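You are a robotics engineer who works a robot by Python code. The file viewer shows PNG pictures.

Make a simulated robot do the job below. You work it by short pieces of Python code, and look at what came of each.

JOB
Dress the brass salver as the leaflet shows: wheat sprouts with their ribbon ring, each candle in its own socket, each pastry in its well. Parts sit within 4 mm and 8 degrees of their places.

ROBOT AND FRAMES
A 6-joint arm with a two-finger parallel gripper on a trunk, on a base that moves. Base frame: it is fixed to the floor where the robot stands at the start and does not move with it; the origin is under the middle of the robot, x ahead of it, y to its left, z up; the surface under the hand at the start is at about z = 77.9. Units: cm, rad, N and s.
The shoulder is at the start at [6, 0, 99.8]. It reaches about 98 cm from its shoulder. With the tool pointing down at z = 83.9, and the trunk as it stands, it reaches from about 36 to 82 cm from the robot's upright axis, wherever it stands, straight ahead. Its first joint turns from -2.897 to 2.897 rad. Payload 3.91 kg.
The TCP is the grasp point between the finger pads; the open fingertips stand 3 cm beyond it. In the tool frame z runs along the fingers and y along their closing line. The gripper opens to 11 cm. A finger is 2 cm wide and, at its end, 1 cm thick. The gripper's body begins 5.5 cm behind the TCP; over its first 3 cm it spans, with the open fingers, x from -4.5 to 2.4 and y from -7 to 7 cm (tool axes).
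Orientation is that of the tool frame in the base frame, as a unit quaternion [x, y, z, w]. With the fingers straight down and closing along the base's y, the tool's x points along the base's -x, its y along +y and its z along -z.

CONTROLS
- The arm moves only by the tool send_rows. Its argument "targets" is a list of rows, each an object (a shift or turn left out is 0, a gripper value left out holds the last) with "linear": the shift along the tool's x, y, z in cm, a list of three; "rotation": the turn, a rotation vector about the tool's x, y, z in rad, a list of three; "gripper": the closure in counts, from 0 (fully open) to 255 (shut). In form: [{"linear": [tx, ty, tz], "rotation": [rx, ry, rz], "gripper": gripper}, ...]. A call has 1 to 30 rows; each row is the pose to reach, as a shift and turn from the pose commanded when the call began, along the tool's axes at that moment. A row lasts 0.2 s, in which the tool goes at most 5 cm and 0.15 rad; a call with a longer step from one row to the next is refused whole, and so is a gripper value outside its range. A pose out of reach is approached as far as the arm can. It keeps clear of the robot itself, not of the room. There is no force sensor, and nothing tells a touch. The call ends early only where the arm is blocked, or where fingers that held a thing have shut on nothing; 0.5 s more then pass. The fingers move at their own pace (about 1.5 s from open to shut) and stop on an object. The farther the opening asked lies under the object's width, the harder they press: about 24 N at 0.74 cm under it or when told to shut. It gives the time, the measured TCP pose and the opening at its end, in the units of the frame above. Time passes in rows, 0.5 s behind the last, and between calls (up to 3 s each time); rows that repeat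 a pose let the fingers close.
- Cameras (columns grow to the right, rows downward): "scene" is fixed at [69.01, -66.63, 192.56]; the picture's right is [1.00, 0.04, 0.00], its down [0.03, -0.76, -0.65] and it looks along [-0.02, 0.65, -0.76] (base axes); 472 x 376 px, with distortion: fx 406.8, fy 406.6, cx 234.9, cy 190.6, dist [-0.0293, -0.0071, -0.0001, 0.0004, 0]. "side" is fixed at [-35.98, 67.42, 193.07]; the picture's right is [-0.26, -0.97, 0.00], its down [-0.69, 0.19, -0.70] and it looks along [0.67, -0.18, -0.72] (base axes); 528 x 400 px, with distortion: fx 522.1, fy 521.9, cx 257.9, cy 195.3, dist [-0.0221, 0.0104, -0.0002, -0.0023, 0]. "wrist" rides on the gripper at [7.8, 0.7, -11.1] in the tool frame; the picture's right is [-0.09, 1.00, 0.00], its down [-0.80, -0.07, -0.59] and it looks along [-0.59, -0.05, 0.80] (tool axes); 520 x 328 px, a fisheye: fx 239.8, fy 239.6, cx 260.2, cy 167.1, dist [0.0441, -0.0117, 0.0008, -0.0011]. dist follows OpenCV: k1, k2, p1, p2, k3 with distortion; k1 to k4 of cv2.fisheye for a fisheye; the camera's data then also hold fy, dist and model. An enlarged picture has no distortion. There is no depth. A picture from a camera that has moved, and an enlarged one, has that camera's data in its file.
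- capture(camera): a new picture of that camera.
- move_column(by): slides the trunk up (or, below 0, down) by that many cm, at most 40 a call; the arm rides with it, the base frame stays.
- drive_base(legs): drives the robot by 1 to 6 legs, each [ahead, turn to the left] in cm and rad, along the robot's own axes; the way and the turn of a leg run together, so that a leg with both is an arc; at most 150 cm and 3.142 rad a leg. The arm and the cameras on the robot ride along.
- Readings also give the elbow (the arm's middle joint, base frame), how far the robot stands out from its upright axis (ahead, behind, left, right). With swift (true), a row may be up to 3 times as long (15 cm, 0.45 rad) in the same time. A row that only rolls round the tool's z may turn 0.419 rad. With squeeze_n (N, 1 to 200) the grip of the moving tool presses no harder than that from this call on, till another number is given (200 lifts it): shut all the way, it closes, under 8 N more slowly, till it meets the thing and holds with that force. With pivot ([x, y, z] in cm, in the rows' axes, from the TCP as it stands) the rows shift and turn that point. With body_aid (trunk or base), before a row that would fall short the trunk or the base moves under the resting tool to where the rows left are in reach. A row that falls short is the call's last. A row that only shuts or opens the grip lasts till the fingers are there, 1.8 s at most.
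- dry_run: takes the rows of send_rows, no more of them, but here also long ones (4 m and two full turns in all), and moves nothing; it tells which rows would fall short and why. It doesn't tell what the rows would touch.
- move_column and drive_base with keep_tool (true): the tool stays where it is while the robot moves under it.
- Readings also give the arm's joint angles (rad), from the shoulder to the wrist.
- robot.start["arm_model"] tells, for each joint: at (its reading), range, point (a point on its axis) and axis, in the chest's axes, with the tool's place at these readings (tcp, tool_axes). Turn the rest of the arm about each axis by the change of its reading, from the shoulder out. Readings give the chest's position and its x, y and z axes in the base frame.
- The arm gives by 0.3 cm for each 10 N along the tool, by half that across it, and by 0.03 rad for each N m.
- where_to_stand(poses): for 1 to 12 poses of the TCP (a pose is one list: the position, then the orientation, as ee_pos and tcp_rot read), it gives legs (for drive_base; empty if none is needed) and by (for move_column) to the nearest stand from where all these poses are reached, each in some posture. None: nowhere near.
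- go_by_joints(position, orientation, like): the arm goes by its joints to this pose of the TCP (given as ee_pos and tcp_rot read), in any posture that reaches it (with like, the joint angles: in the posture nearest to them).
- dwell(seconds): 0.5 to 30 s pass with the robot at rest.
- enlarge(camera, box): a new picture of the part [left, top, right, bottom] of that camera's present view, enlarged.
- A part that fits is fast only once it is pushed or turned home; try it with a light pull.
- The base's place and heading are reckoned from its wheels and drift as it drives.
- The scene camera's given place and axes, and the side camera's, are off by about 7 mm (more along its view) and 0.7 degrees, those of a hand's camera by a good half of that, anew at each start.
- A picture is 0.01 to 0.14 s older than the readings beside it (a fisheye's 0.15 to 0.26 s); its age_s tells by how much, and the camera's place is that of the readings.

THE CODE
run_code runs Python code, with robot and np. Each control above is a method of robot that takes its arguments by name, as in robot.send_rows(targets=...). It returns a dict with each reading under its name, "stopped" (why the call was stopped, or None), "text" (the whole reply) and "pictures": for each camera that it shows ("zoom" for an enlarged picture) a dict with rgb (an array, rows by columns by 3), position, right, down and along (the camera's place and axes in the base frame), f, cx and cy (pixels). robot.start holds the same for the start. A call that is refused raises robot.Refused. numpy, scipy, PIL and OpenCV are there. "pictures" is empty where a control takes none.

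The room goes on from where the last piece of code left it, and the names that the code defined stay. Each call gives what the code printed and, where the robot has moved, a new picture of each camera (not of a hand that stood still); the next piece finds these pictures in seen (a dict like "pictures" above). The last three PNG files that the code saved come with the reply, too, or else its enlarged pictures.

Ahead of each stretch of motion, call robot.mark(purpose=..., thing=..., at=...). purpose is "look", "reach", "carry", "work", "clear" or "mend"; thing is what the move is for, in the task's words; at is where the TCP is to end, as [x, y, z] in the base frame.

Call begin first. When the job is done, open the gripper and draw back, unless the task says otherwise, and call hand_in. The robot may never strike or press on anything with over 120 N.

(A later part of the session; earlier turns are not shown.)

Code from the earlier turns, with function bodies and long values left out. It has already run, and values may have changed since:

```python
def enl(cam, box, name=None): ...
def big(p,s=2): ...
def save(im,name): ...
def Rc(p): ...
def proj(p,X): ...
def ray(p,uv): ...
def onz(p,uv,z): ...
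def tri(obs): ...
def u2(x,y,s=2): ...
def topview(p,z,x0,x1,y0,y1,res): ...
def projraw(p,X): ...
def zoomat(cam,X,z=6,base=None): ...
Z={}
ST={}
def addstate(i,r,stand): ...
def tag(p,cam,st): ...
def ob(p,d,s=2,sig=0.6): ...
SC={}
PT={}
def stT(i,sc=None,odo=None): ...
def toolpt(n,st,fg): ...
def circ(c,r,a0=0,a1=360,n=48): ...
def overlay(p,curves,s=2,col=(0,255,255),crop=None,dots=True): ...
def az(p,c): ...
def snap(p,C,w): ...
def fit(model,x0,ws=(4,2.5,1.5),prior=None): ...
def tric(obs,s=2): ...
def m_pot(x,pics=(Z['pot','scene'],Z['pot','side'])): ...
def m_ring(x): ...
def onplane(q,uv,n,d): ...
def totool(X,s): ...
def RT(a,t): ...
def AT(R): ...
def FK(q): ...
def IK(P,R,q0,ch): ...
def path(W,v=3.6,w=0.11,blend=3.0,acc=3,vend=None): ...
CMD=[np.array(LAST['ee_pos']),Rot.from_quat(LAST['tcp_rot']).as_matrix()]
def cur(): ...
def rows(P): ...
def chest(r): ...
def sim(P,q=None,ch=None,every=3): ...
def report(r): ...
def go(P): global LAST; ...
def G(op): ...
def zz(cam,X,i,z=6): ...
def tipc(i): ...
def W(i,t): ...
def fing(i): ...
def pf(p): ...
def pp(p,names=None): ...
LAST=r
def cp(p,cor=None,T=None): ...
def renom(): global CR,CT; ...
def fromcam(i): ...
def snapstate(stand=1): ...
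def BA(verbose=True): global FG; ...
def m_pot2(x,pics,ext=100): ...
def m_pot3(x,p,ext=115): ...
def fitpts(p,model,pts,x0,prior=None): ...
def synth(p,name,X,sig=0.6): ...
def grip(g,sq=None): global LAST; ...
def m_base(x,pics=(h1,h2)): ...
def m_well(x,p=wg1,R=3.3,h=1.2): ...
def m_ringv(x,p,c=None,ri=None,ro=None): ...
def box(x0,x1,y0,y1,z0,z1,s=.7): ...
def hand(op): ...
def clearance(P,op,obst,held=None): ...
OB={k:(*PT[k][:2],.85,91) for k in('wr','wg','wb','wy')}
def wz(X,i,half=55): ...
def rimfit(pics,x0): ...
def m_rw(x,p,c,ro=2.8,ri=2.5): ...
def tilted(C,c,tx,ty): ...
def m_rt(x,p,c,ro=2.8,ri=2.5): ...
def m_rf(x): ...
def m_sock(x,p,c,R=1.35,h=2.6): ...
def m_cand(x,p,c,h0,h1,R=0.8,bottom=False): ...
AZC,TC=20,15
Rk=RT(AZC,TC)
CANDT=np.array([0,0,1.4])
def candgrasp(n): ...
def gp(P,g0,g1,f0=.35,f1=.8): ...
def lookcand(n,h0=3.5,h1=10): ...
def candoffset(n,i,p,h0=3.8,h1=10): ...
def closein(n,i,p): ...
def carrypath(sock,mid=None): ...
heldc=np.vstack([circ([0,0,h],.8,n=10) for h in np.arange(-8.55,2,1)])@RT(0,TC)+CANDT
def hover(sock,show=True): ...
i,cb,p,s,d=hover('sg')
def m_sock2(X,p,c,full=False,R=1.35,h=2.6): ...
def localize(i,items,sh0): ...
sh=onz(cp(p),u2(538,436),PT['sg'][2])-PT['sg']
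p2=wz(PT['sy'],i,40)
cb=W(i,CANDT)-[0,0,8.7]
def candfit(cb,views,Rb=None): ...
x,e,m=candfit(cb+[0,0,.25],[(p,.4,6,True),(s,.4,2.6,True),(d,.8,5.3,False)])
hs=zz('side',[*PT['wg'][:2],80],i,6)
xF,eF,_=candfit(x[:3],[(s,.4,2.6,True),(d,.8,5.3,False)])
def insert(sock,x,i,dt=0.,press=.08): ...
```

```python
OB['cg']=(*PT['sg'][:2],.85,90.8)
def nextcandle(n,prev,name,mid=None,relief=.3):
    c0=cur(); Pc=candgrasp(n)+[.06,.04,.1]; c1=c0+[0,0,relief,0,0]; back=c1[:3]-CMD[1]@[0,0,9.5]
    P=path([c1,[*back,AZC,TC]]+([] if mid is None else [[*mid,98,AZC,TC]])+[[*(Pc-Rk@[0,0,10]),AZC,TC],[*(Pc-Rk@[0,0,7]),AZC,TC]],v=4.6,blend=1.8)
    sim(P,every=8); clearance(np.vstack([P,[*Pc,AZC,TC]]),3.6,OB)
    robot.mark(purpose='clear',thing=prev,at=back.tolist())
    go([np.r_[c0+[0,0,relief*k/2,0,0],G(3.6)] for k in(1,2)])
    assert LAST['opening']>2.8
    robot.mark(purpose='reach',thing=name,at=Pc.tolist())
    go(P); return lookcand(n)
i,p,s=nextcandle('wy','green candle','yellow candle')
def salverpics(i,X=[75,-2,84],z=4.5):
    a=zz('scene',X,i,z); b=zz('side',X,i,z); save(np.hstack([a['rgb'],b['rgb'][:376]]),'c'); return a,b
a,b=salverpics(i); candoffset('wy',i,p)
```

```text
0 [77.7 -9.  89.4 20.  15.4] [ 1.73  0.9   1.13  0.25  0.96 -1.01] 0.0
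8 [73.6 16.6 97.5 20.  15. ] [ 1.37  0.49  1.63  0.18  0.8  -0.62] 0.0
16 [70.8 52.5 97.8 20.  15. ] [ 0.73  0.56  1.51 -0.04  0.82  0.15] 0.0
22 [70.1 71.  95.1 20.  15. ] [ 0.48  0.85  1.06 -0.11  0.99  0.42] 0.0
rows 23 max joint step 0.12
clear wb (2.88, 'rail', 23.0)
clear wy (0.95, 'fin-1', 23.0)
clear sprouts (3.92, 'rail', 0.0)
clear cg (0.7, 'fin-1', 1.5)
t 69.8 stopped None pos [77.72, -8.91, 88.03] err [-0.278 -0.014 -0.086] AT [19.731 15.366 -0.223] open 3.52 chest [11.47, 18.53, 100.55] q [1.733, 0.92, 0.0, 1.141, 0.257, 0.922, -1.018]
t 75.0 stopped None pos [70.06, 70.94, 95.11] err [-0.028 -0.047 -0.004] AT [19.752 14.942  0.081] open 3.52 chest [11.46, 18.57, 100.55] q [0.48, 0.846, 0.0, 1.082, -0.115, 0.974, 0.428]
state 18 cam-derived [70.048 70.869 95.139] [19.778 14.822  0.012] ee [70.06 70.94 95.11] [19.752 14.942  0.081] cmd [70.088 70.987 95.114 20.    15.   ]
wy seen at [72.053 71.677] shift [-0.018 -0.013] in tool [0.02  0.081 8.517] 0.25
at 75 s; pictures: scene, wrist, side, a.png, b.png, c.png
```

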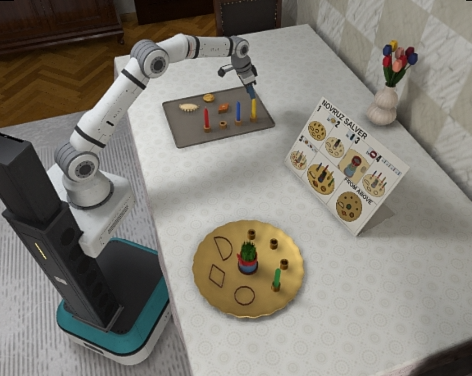

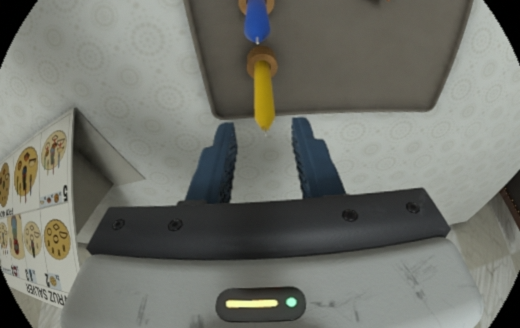

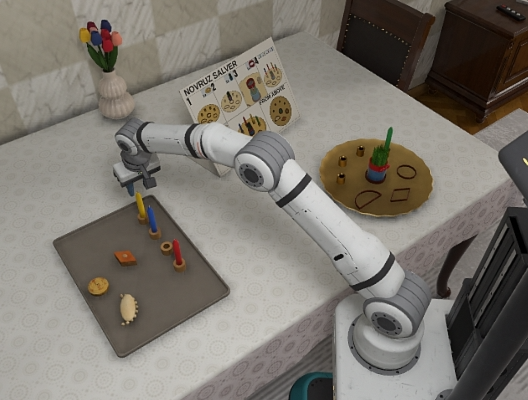

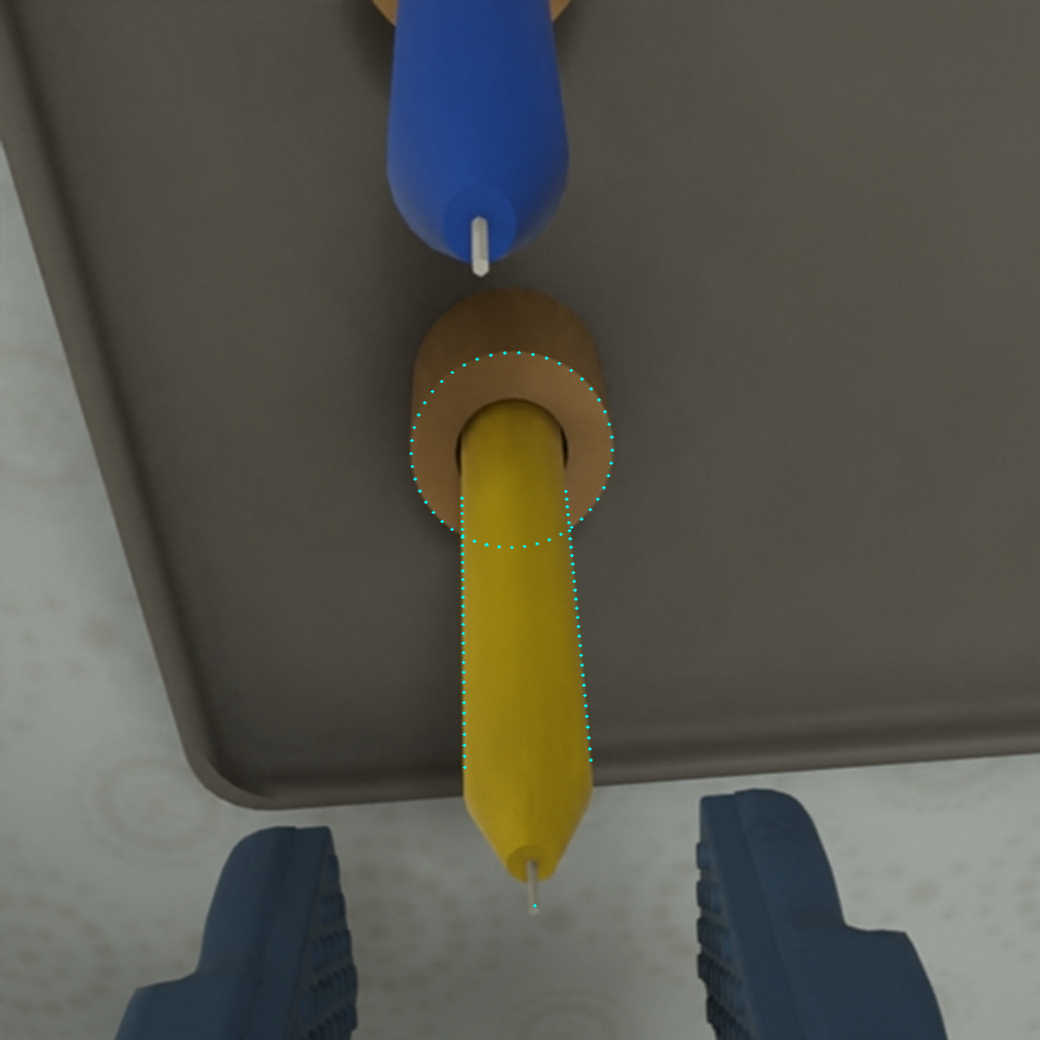

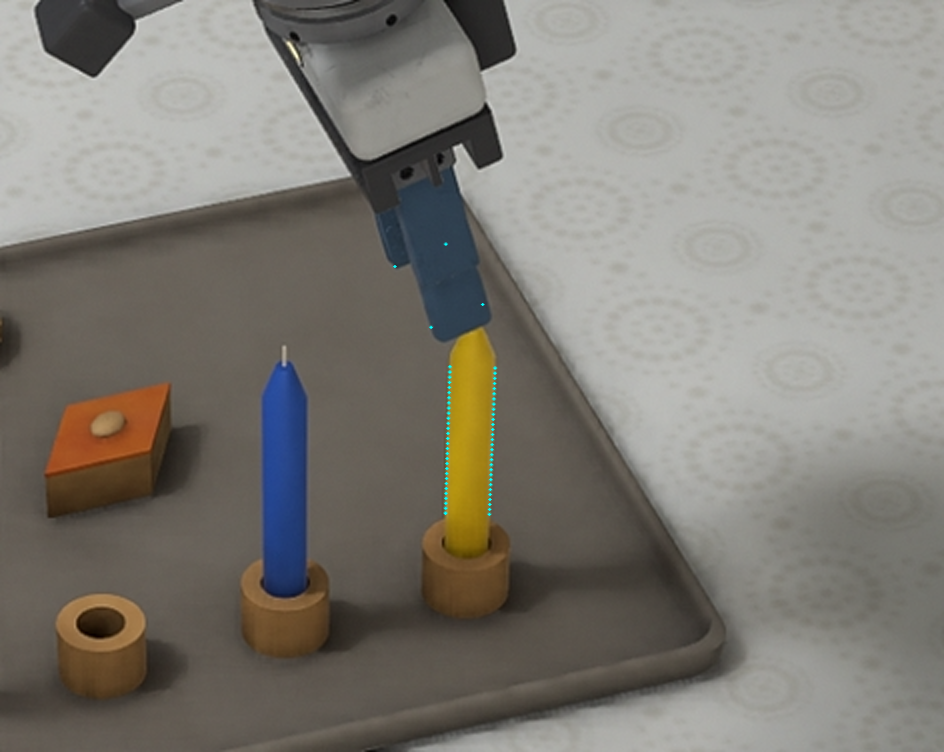

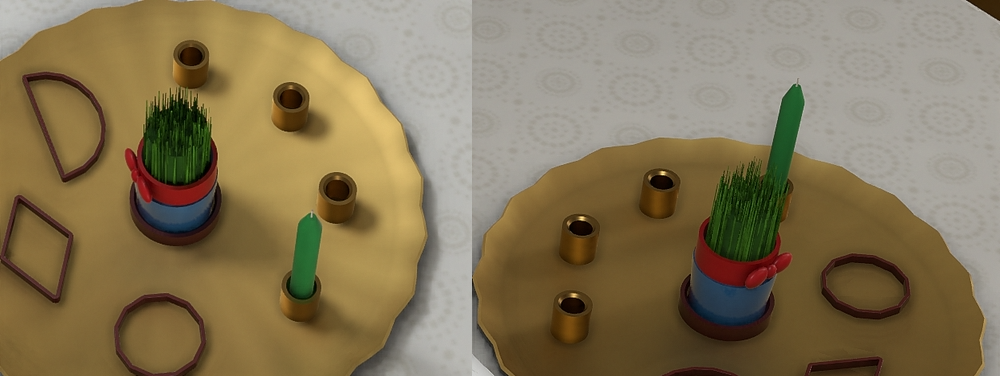

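```python
print('green wick',tric([(a,(311.5,211)),(b,(325,79))],s=1),PT['sg'])
i,p,t=closein('wy',i,p); assert abs(t[1])<.12
OB.pop('wy'); OB.pop('hwy')
def carrypath(sock,mid=None,corr=(.1,.08)):
    c0=cur(); tg=np.r_[PT[sock][:2]+corr-(Rk@TG)[:2],c0[2]+3.6]
    Wp=[c0+[0,0,2.2,0,0],c0+[0,0,8,0,0]]+([] if mid is None else [[*mid,c0[2]+8.5,AZC,TC]])+[[*tg[:2],c0[2]+8,AZC,TC],[*tg,AZC,TC]]
    P=path(Wp,v=4.5,blend=1.8,acc=2.2)
    return np.vstack([c0+[0,0,.4,0,0],c0+[0,0,1.1,0,0],c0+[0,0,2.2,0,0],P])
TG=t.copy(); ZP=cur()[2]
P7=carrypath('sy'); sim(P7,every=8); clearance(P7,1.6,OB,heldc)
r=grip(255,15); assert 1.2<r['opening']<1.8
robot.mark(purpose='carry',thing='yellow candle',at=(P7[-1][:3]-[0,0,3.9]).tolist())
r=go(P7)
i,cb,p,s,d=hover('sy')
```

```text
green wick (array([78.308, -8.847, 90.62 ]), [np.float64(0.01611686114934061), np.float64(0.016116861149346483)]) [78.301 -8.968 80.795]
wy seen at [72.053 71.677] shift [-0.018 -0.013] in tool [0.02  0.081 8.517] 0.25
[71.755 71.674 88.228 20.    15.   ] [71.73  71.567 88.252]
t 76.6 stopped None pos [71.63, 71.67, 88.29] err [-0.125 -0.004  0.062] AT [19.626 14.925 -0.016] open 3.52 chest [11.46, 18.56, 100.55] q [0.489, 0.965, 0.0, 1.045, -0.12, 0.892, 0.431]
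state 19 cam-derived [71.693 71.693 88.216] [19.731 14.966 -0.022] ee [71.63 71.67 88.29] [19.626 14.925 -0.016] cmd [71.755 71.674 88.228 20.    15.   ]
wy seen at [72.06  71.761] shift [-0.011  0.07 ] in tool [-0.016 -0.06   1.366] 0.21
0 [71.8 71.7 88.6 20.  15. ] [ 0.49  0.95  1.04 -0.12  0.91  0.42] 0.0
8 [73.9 54.6 96.2 20.  15. ] [ 0.72  0.66  1.37 -0.04  0.85  0.15] 0.0
16 [78.2 20.5 96.2 20.  15. ] [ 1.29  0.6   1.48  0.15  0.83 -0.53] 0.0
23 [81.  -1.2 91.8 20.  15. ] [ 1.61  0.85  1.13  0.22  0.97 -0.87] 0.0
rows 24 max joint step 0.11
clear wb (3.08, 'rail', 0.0)
clear sy (1.08, 'held', 23.0)
t 78.1 stopped None pos [71.74, 71.71, 88.15] err [-0.015  0.036 -0.078] AT [19.74  14.811 -0.011] open 1.53 chest [11.46, 18.56, 100.55] q [0.487, 0.969, 0.0, 1.04, -0.12, 0.895, 0.431]
t 83.3 stopped None pos [80.82, -1.34, 91.75] err [-0.142 -0.093 -0.078] AT [19.755 14.83   0.101] open 1.53 chest [11.46, 18.53, 100.56] q [1.613, 0.862, 0.0, 1.147, 0.218, 0.955, -0.871]
state 20 cam-derived [80.783 -1.386 91.631] [19.925 14.831  0.001] ee [80.82 -1.34 91.75] [19.755 14.83   0.101] cmd [80.962 -1.247 91.828 20.    15.   ]
at 83 s; pictures: scene, wrist, side, a.png, b.png
```

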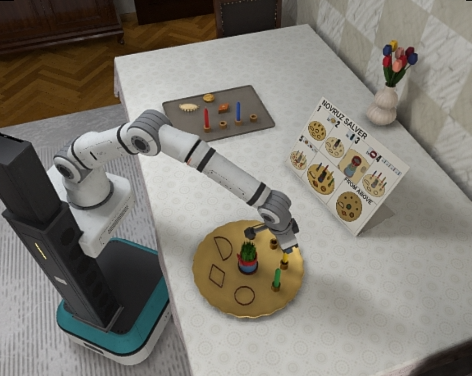

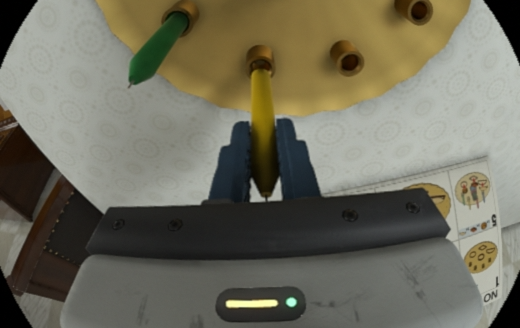

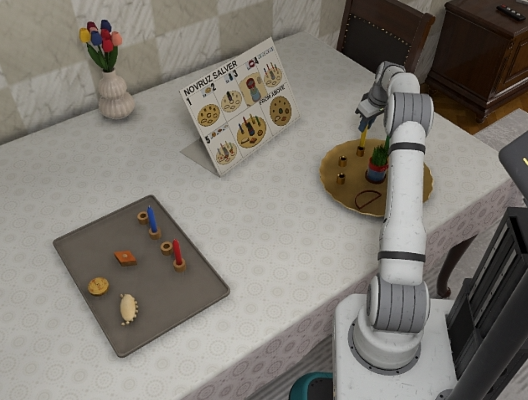

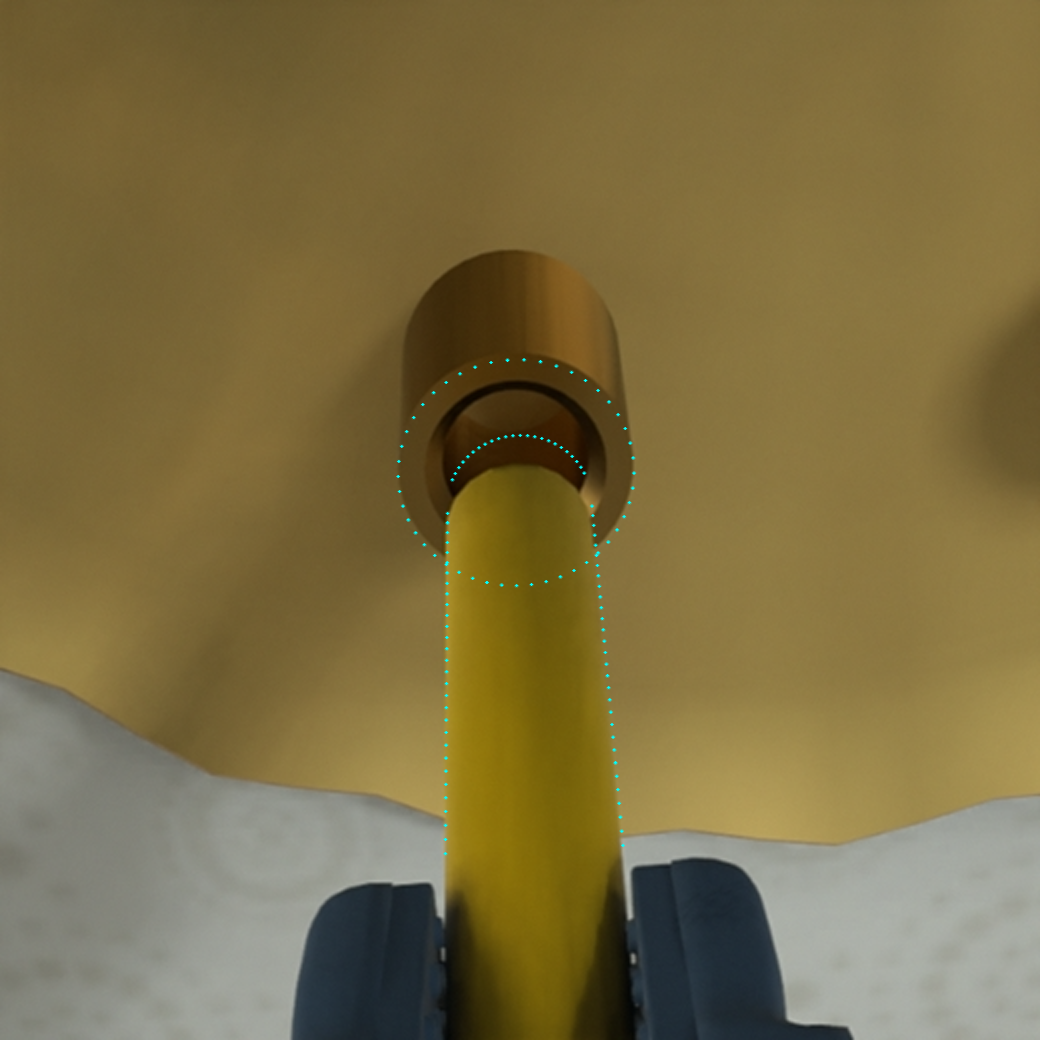

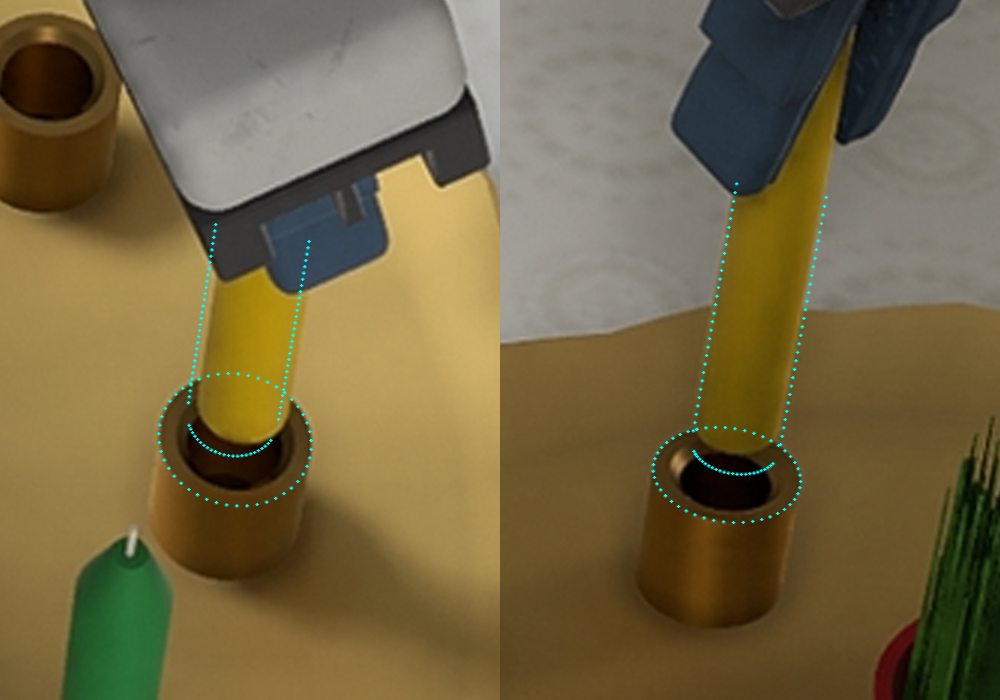

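```python
def measure(sock,i,p,s,d,others,cb0,hs=2.6,hd=5.3):
    localize(i,[(sock,p,False)]+[(n,wz(PT[n],i,40),True) for n in others],(ST[i]['pos']-ST[i]['cmd'][0])+[.13,.08,.05])
    xF,eF,mF=candfit(cb0,[(s,.4,hs,True),(d,.4,hd,True)]); print('fixed',xF,round(eF,2),'delta',PT[sock]-xF[:3])
    x,e,m=candfit(xF[:3],[(p,.4,6,True),(s,.4,hs,True),(d,.4,hd,True)]); print('joint',x,round(e,2),'delta',PT[sock]-x[:3])
    print('a priori',W(i,TG*[1,0,1])-[0,0,8.55])
    save(overlay(p,[C for q,C in m(x) if q is p]+[circ(PT[n],1.35) for n in [sock]+others]),'a')
    save(np.hstack([overlay(q_,[C for q,C in m(x) if q is q_]+[circ(PT[sock],1.35)],s=4,crop=(PT[sock]+[0,0,2],500,700)) for q_ in (s,d)]),'b')
    return xF,x
xF,x=measure('sy',i,p,s,d,['sr'],cb+[.13,0,.4])
```

```text
hand shift [0.012 0.004 0.122] 0.01
fixed [81.268 -1.271 81.864  0.002 -0.003  0.718  0.789  0.79 ] 0.22 delta [-0.039  0.015 -1.07 ]
joint [81.306 -1.236 81.909  0.003 -0.021  0.768  0.788  0.795] 0.23 delta [-0.077 -0.021 -1.115]
a priori [81.138 -1.258 81.886]
at 83 s; pictures: a.png, b.png
```

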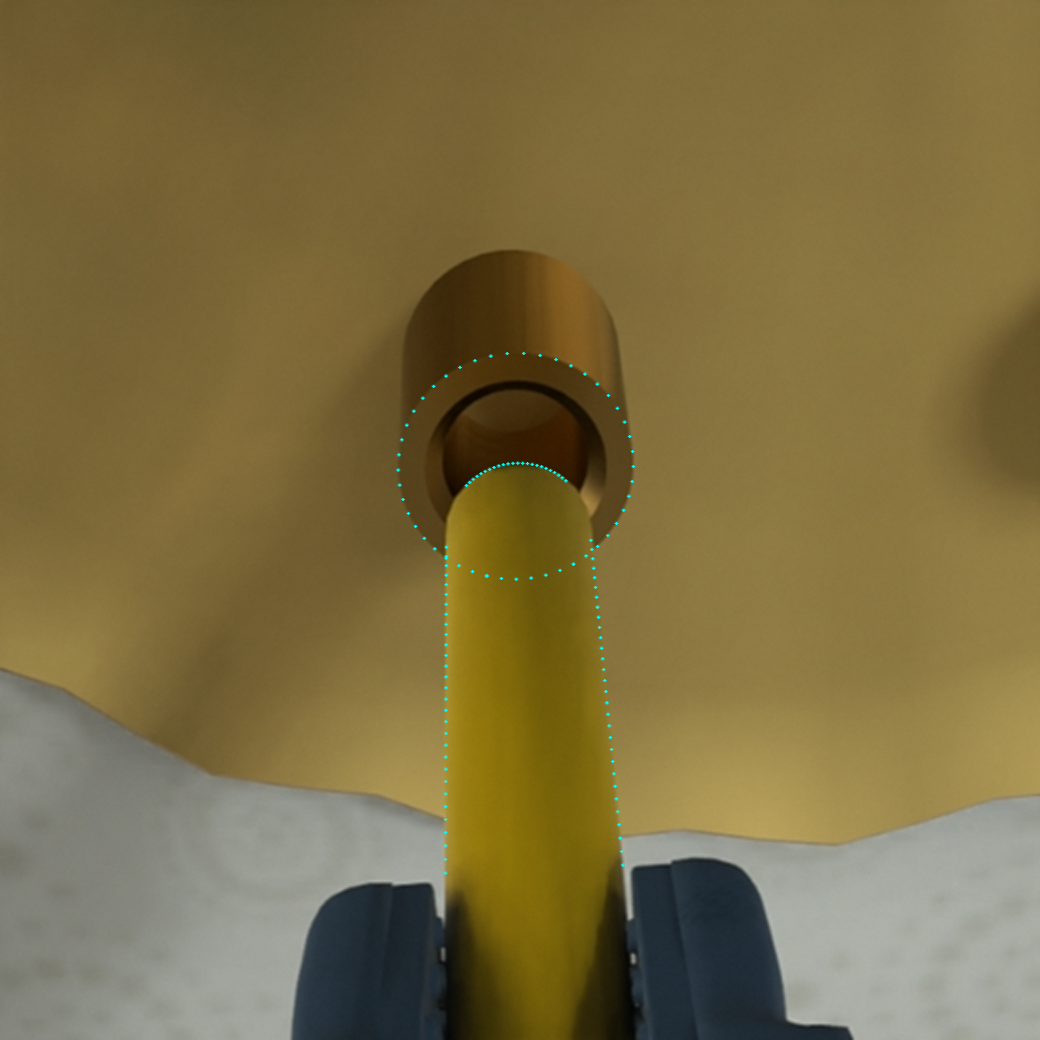

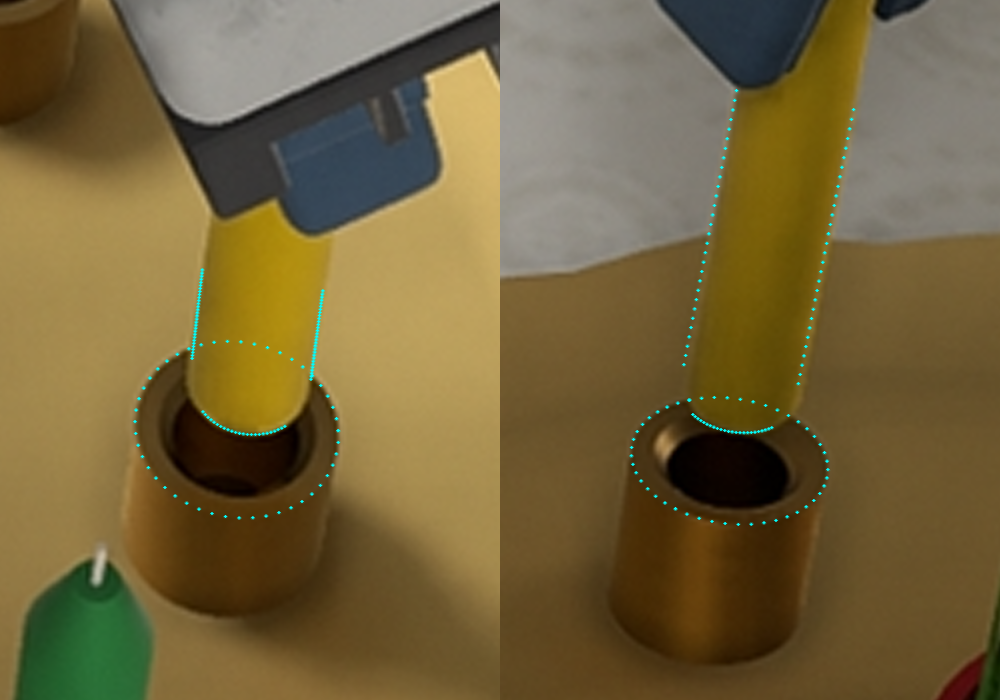

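```python
xx=.7*xF+.3*x
j,bt=insert('sy',xx,i,press=.2)
```

```text
t 85.6 stopped None pos [80.81, -1.36, 87.96] err [-0.102 -0.118  0.015] AT [19.752 14.942  0.081] open 1.53 chest [11.42, 18.54, 100.56] q [1.611, 0.902, 0.0, 1.176, 0.229, 0.887, -0.888]
state 21 cam-derived [80.845 -1.393 88.038] [19.883 14.813 -0.057] ee [80.81 -1.36 87.96] [19.752 14.942  0.081] cmd [80.912 -1.242 87.945 20.    15.   ]
hand shift [-0.023  0.07  -0.171] 0.0
bottom rel. socket top [ 0.09   0.049 -2.681]
at 86 s; pictures: scene, wrist, side, a.png, b.png
```

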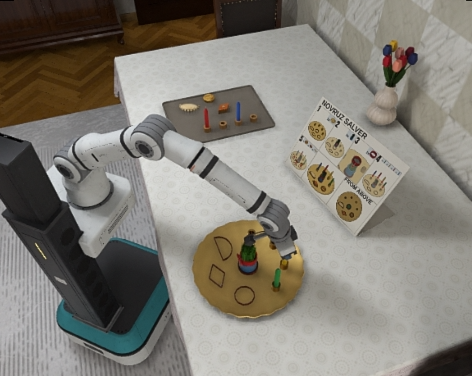

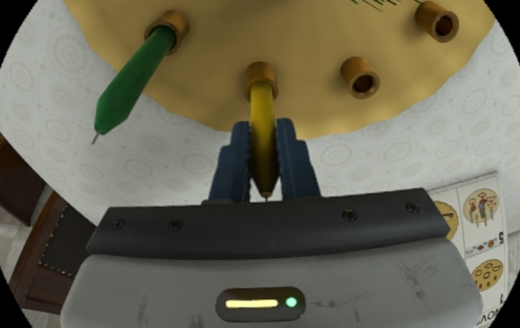

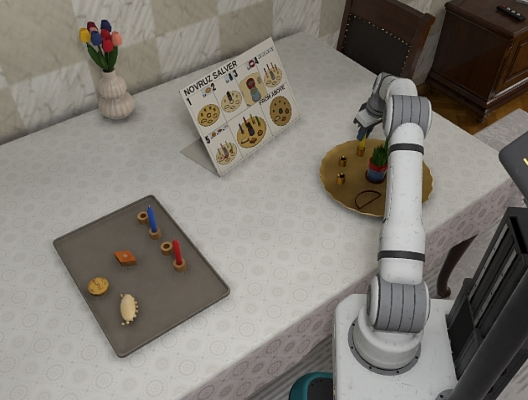

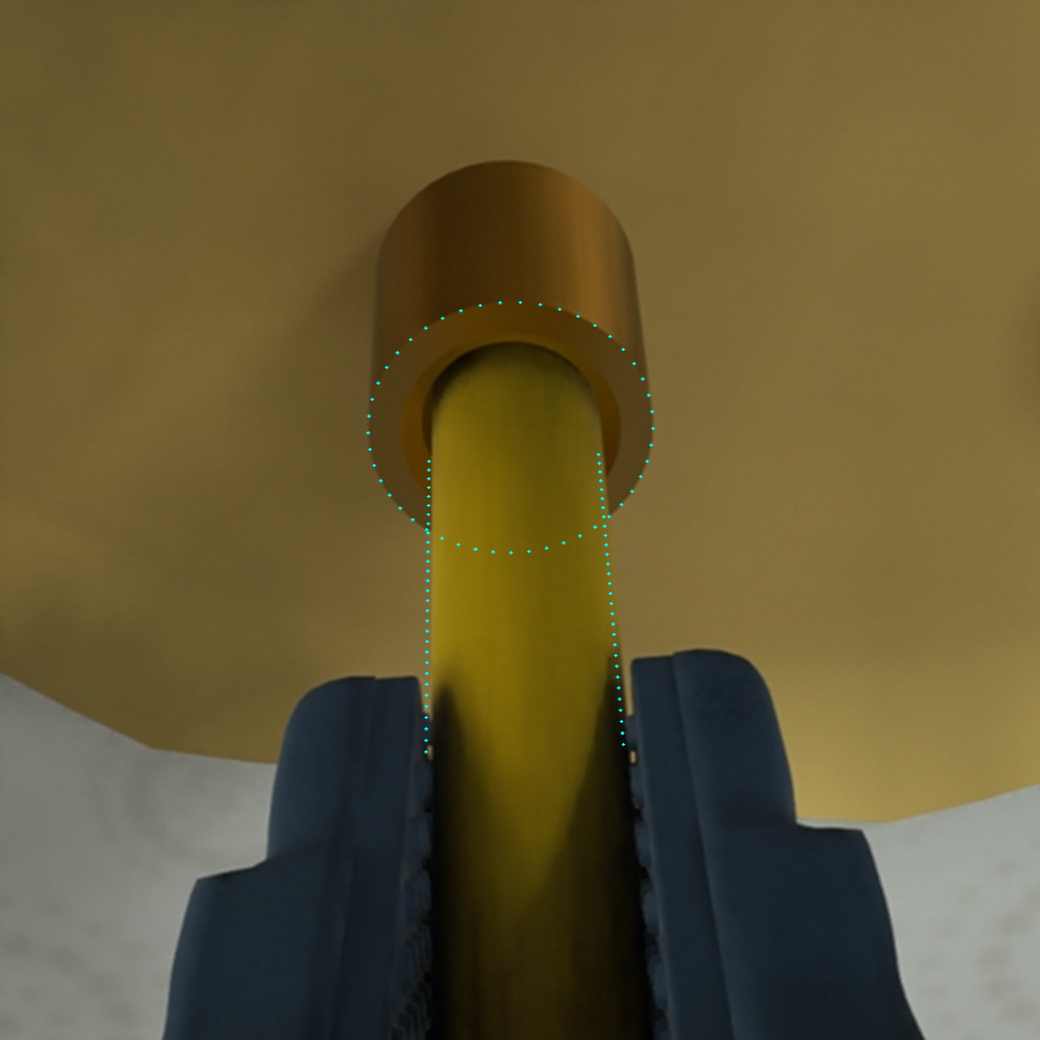

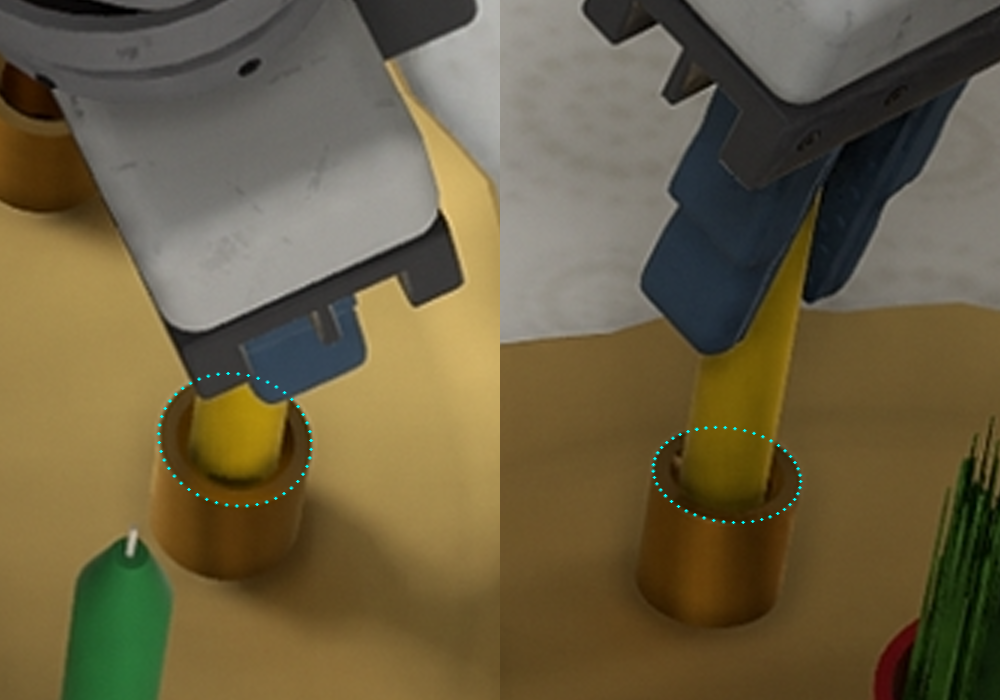

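```python
OB['cy']=(*PT['sy'][:2],.85,90.8)
i,p,s=nextcandle('wr','yellow candle','red candle',relief=.05)
a,b=salverpics(i); candoffset('wr',i,p)
```

```text
0 [80.6 -1.4 89.2 20.  15. ] [ 1.61  0.87  1.17  0.23  0.92 -0.89] 0.0
8 [67.9 22.1 97.5 20.  15. ] [ 1.28  0.35  1.85  0.17  0.71 -0.54] 0.0
16 [53.4 55.1 97.9 20.  15. ] [ 0.5   0.26  1.97 -0.14  0.67  0.45] 0.0
20 [50.3 64.  95.1 20.  15. ] [ 0.32  0.38  1.87 -0.21  0.67  0.68] 0.0
rows 21 max joint step 0.14
clear wr (0.94, 'fin-1', 20.3)
clear cg (3.11, 'rail', 0.0)
clear cy (0.74, 'fin-1', 1.4)
t 86.6 stopped None pos [80.78, -1.22, 87.78] err [-0.132  0.022 -0.215] AT [19.752 14.942  0.081] open 3.52 chest [11.45, 18.54, 100.55] q [1.613, 0.902, 0.0, 1.18, 0.23, 0.883, -0.89]
t 91.2 stopped None pos [50.14, 64.0, 95.06] err [-0.139  0.003 -0.054] AT [19.738 14.923 -0.03 ] open 3.52 chest [11.46, 18.57, 100.55] q [0.321, 0.396, 0.0, 1.883, -0.218, 0.649, 0.695]
state 22 cam-derived [50.191 64.061 94.984] [19.979 14.956 -0.062] ee [50.14 64.   95.06] [19.738 14.923 -0.03 ] cmd [50.279 63.997 95.114 20.    15.   ]
wr seen at [52.301 64.88 ] shift [0.039 0.18 ] in tool [-0.1    0.058  8.394] 0.25
at 91 s; pictures: scene, wrist, side, a.png, b.png, c.png
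```

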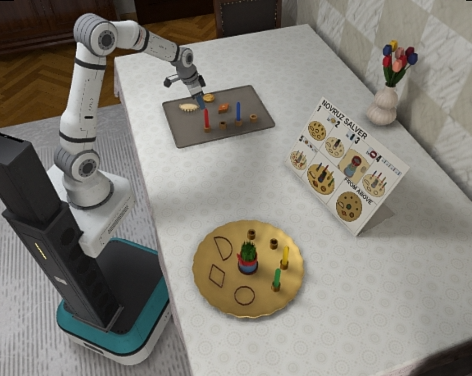

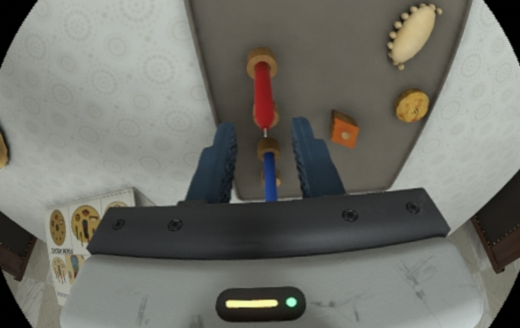

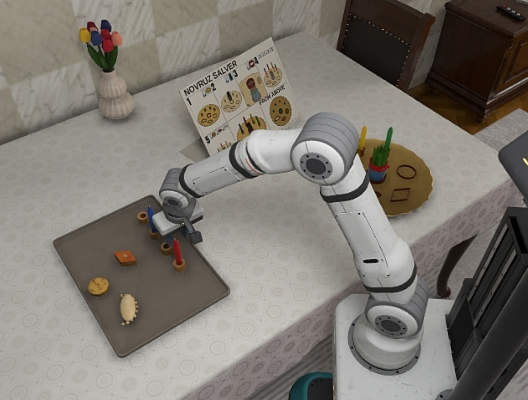

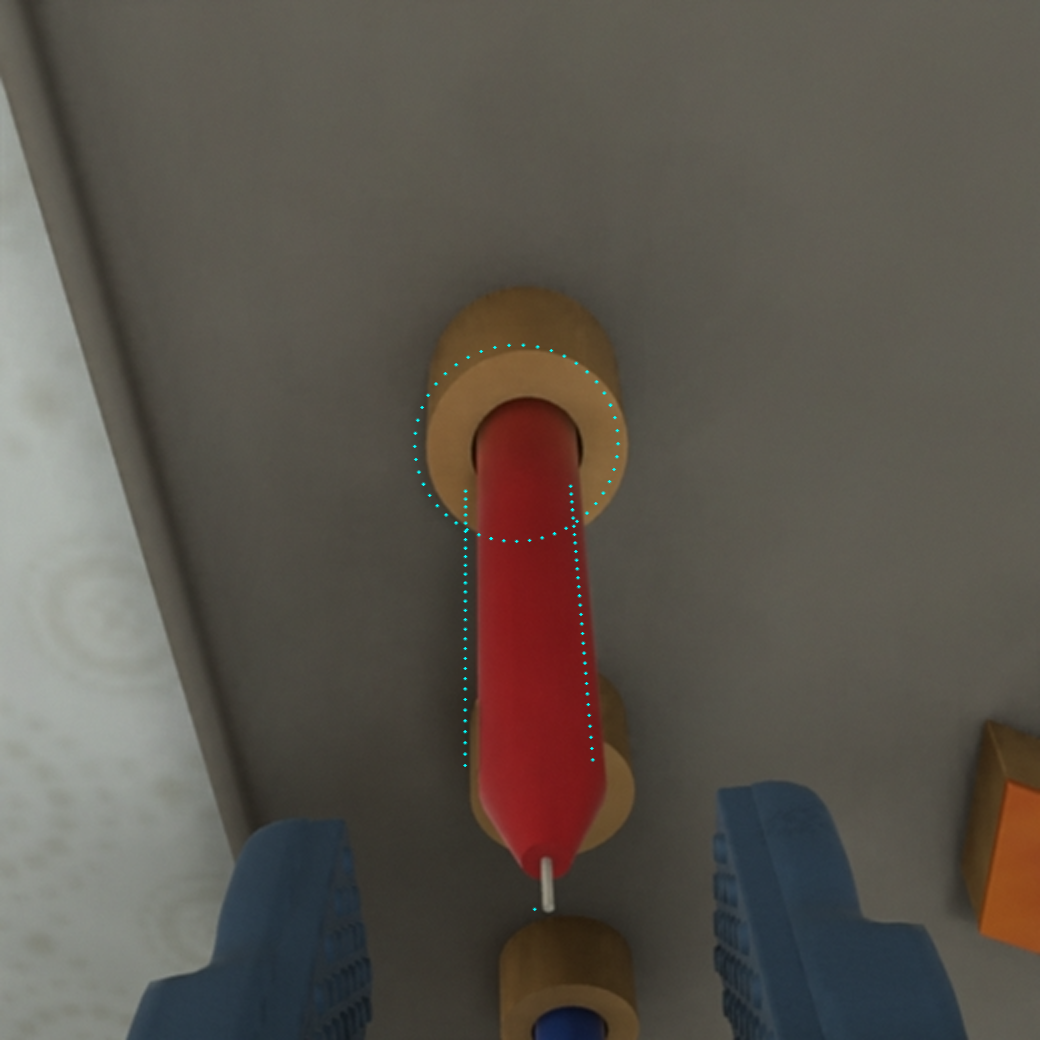

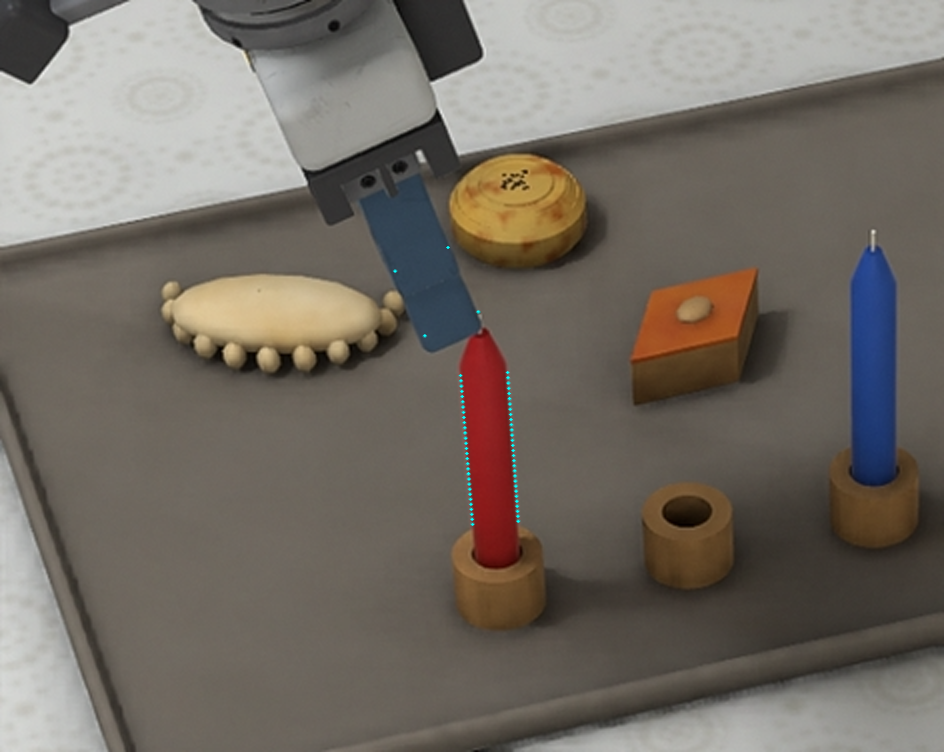

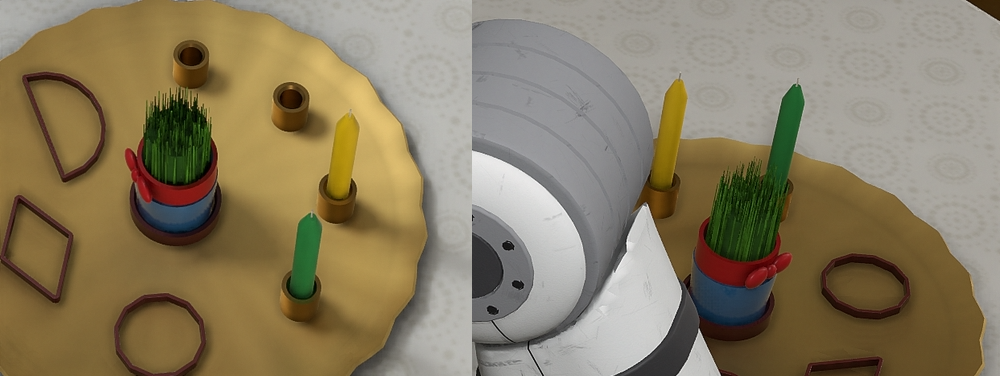

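```python
def closein(n,i,p):
    t,x=candoffset(n,i,p); tg=cur(); tg[:3]+=ST[i]['R']@(t-CANDT-[0,.06,0]); print(tg,candgrasp(n)); assert np.linalg.norm(tg[:3]-candgrasp(n))<.5
    r=go(path([cur(),tg],v=2.2,acc=2))
    i=snapstate(); c=np.r_[PT[n][:2],78.35]; p=wz(c+[0,0,6],i,70); t,x=candoffset(n,i,p); return i,p,t
i,p,t=closein('wr',i,p); assert abs(t[1])<.12
OB.pop('wr'); OB.pop('hwr')
TG=t.copy()
P7=carrypath('sr',corr=(.05,.05)); sim(P7,every=8); clearance(P7,1.6,OB,heldc)
r=grip(255,15); assert 1.2<r['opening']<1.8
robot.mark(purpose='carry',thing='red candle',at=(P7[-1][:3]-[0,0,3.9]).tolist())
r=go(P7)
i,cb,p,s,d=hover('sr',False)
xF,x=measure('sr',i,p,s,d,['sb'],np.r_[PT['sr'][:2],81.9])
```

```text
wr seen at [52.301 64.88 ] shift [0.039 0.18 ] in tool [-0.1    0.058  8.394] 0.25
[52.069 64.638 88.382 20.    15.   ] [51.921 64.577 88.252]
t 92.6 stopped None pos [51.99, 64.71, 88.37] err [-0.079  0.072 -0.012] AT [19.74  14.811 -0.011] open 3.52 chest [11.46, 18.56, 100.55] q [0.34, 0.536, 0.0, 1.874, -0.257, 0.52, 0.723]
state 23 cam-derived [51.937 64.703 88.258] [19.967 14.872 -0.002] ee [51.99 64.71 88.37] [19.74  14.811 -0.011] cmd [52.069 64.638 88.382 20.    15.   ]
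wr seen at [52.183 64.866] shift [-0.079  0.166] in tool [0.071 0.07  1.386] 0.24
0 [52.1 64.6 88.8 20.  15. ] [ 0.34  0.51  1.87 -0.25  0.54  0.71] 0.0
8 [59.5 47.9 96.4 20.  15. ] [ 0.71  0.3   1.96 -0.06  0.62  0.19] 0.0
16 [74.1 15.1 96.4 20.  15. ] [ 1.39  0.52  1.61  0.19  0.8  -0.66] 0.0
20 [78.   6.3 92.  20.  15. ] [ 1.52  0.71  1.4   0.22  0.83 -0.8 ] 0.0
rows 21 max joint step 0.13
clear sr (1.23, 'held', 20.0)
t 93.9 stopped None pos [51.89, 64.59, 88.42] err [-0.179 -0.048  0.038] AT [19.74  14.811 -0.011] open 1.53 chest [11.46, 18.56, 100.55] q [0.342, 0.534, 0.0, 1.874, -0.255, 0.522, 0.719]
t 98.5 stopped None pos [77.94, 6.36, 91.94] err [-0.101  0.048 -0.042] AT [19.74  14.811 -0.011] open 1.52 chest [11.47, 18.54, 100.55] q [1.52, 0.719, 0.0, 1.412, 0.218, 0.815, -0.801]
state 24 cam-derived [77.832  6.139 91.903] [19.867 14.838 -0.101] ee [77.94  6.36 91.94] [19.74  14.811 -0.011] cmd [78.041  6.312 91.982 20.    15.   ]
hand shift [0.103 0.061 0.298] 0.18
fixed [78.303  6.27  81.873  0.001 -0.001  0.717  0.774  0.79 ] 0.23 delta [-0.063  0.157 -1.078]
joint [78.319  6.313 81.961  0.003 -0.014  0.801  0.782  0.796] 0.24 delta [-0.079  0.114 -1.166]
a priori [78.205  6.295 82.293]
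at 98 s; pictures: scene, wrist, side, a.png, b.png
```

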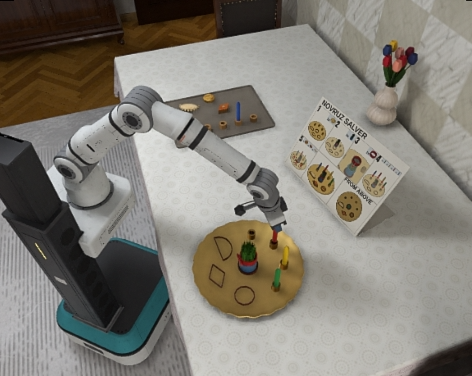

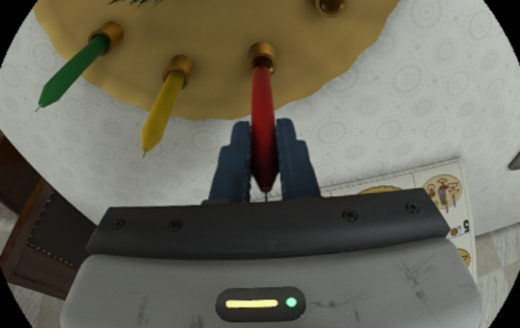

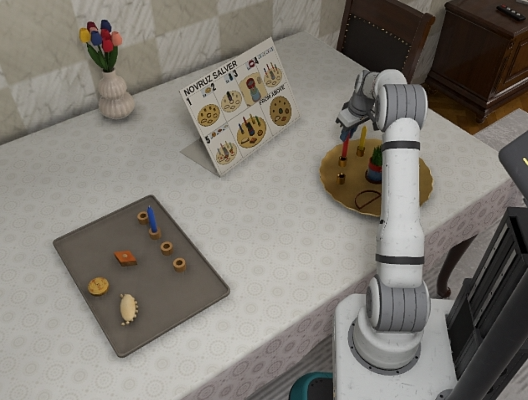

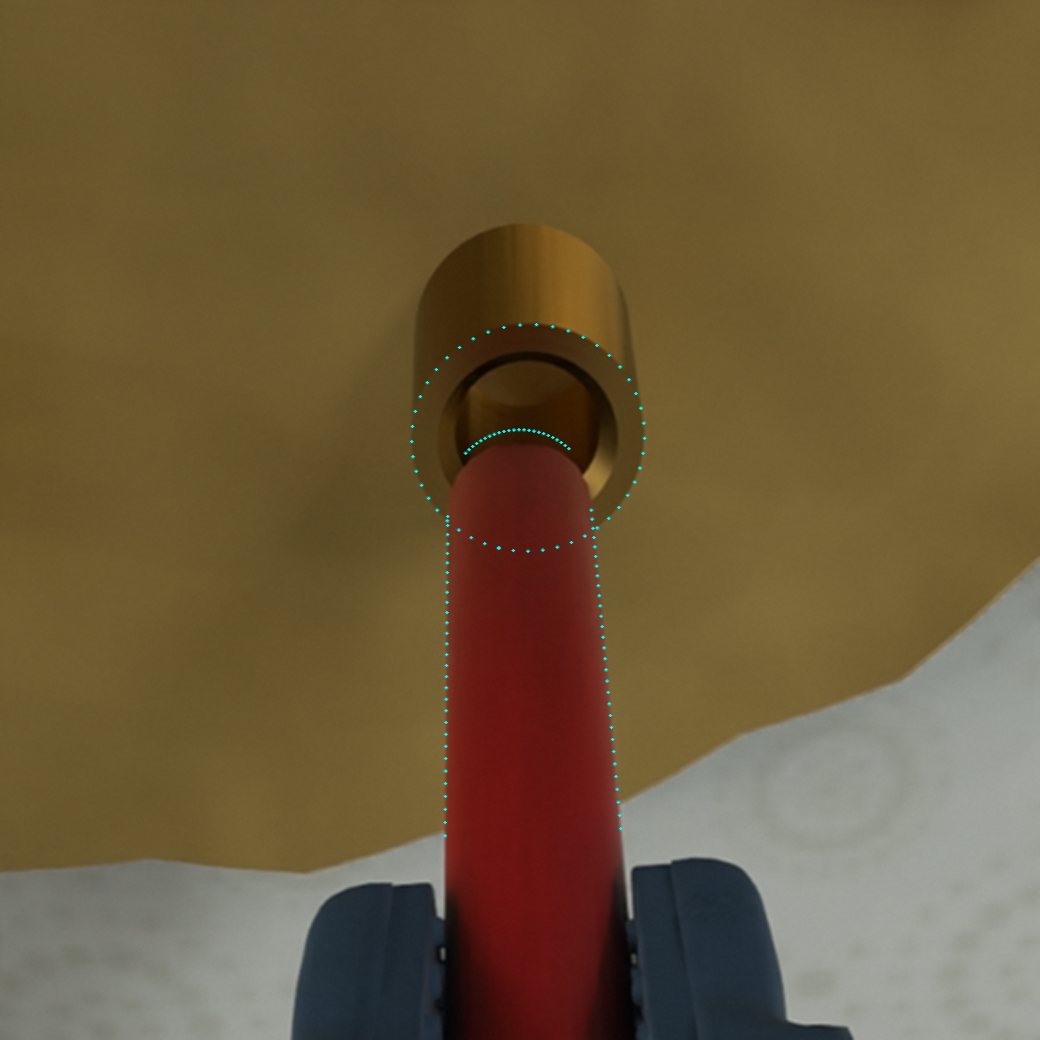

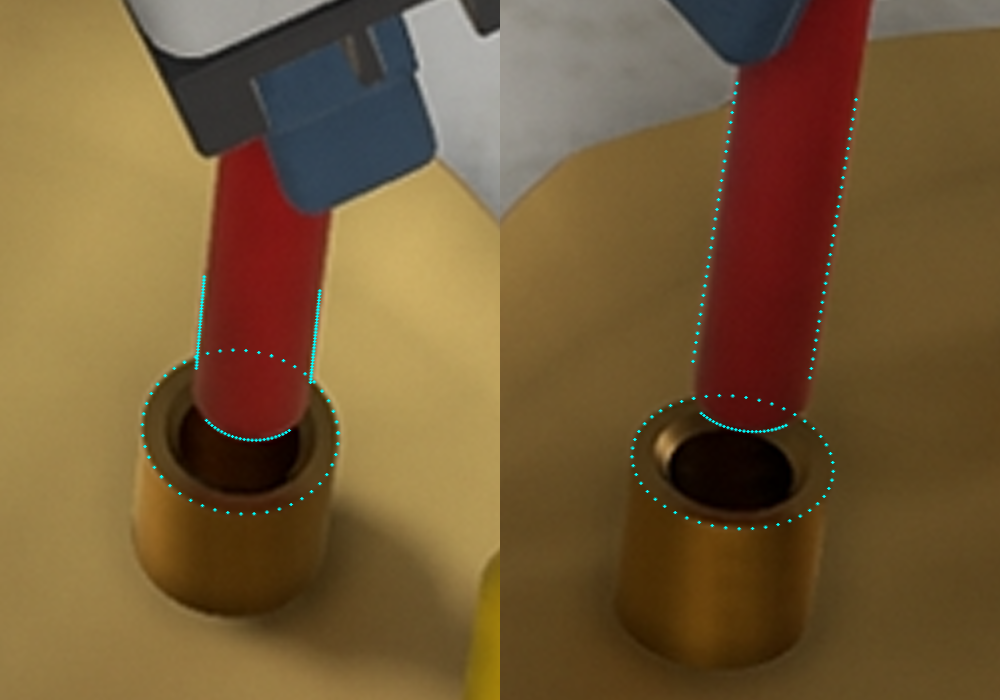

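```python
xx=np.r_[PT['sr']-[-.07,.105,-1.1],0,0]
j,bt=insert('sr',xx,i,press=.2)
```

```text
t 100.7 stopped None pos [77.8, 6.44, 88.29] err [-0.171  0.023  0.208] AT [19.738 14.923 -0.03 ] open 1.52 chest [11.4, 18.54, 100.67] q [1.518, 0.763, 0.0, 1.442, 0.236, 0.744, -0.824]
state 25 cam-derived [77.779  6.417 88.28 ] [19.997 14.929 -0.101] ee [77.8   6.44 88.29] [19.738 14.923 -0.03 ] cmd [77.971  6.417 88.082 20.    15.   ]
hand shift [ 0.023 -0.146 -0.329] 0.01
bottom rel. socket top [ 0.054  0.033 -2.851]
at 101 s; pictures: scene, wrist, side, a.png, b.png
```

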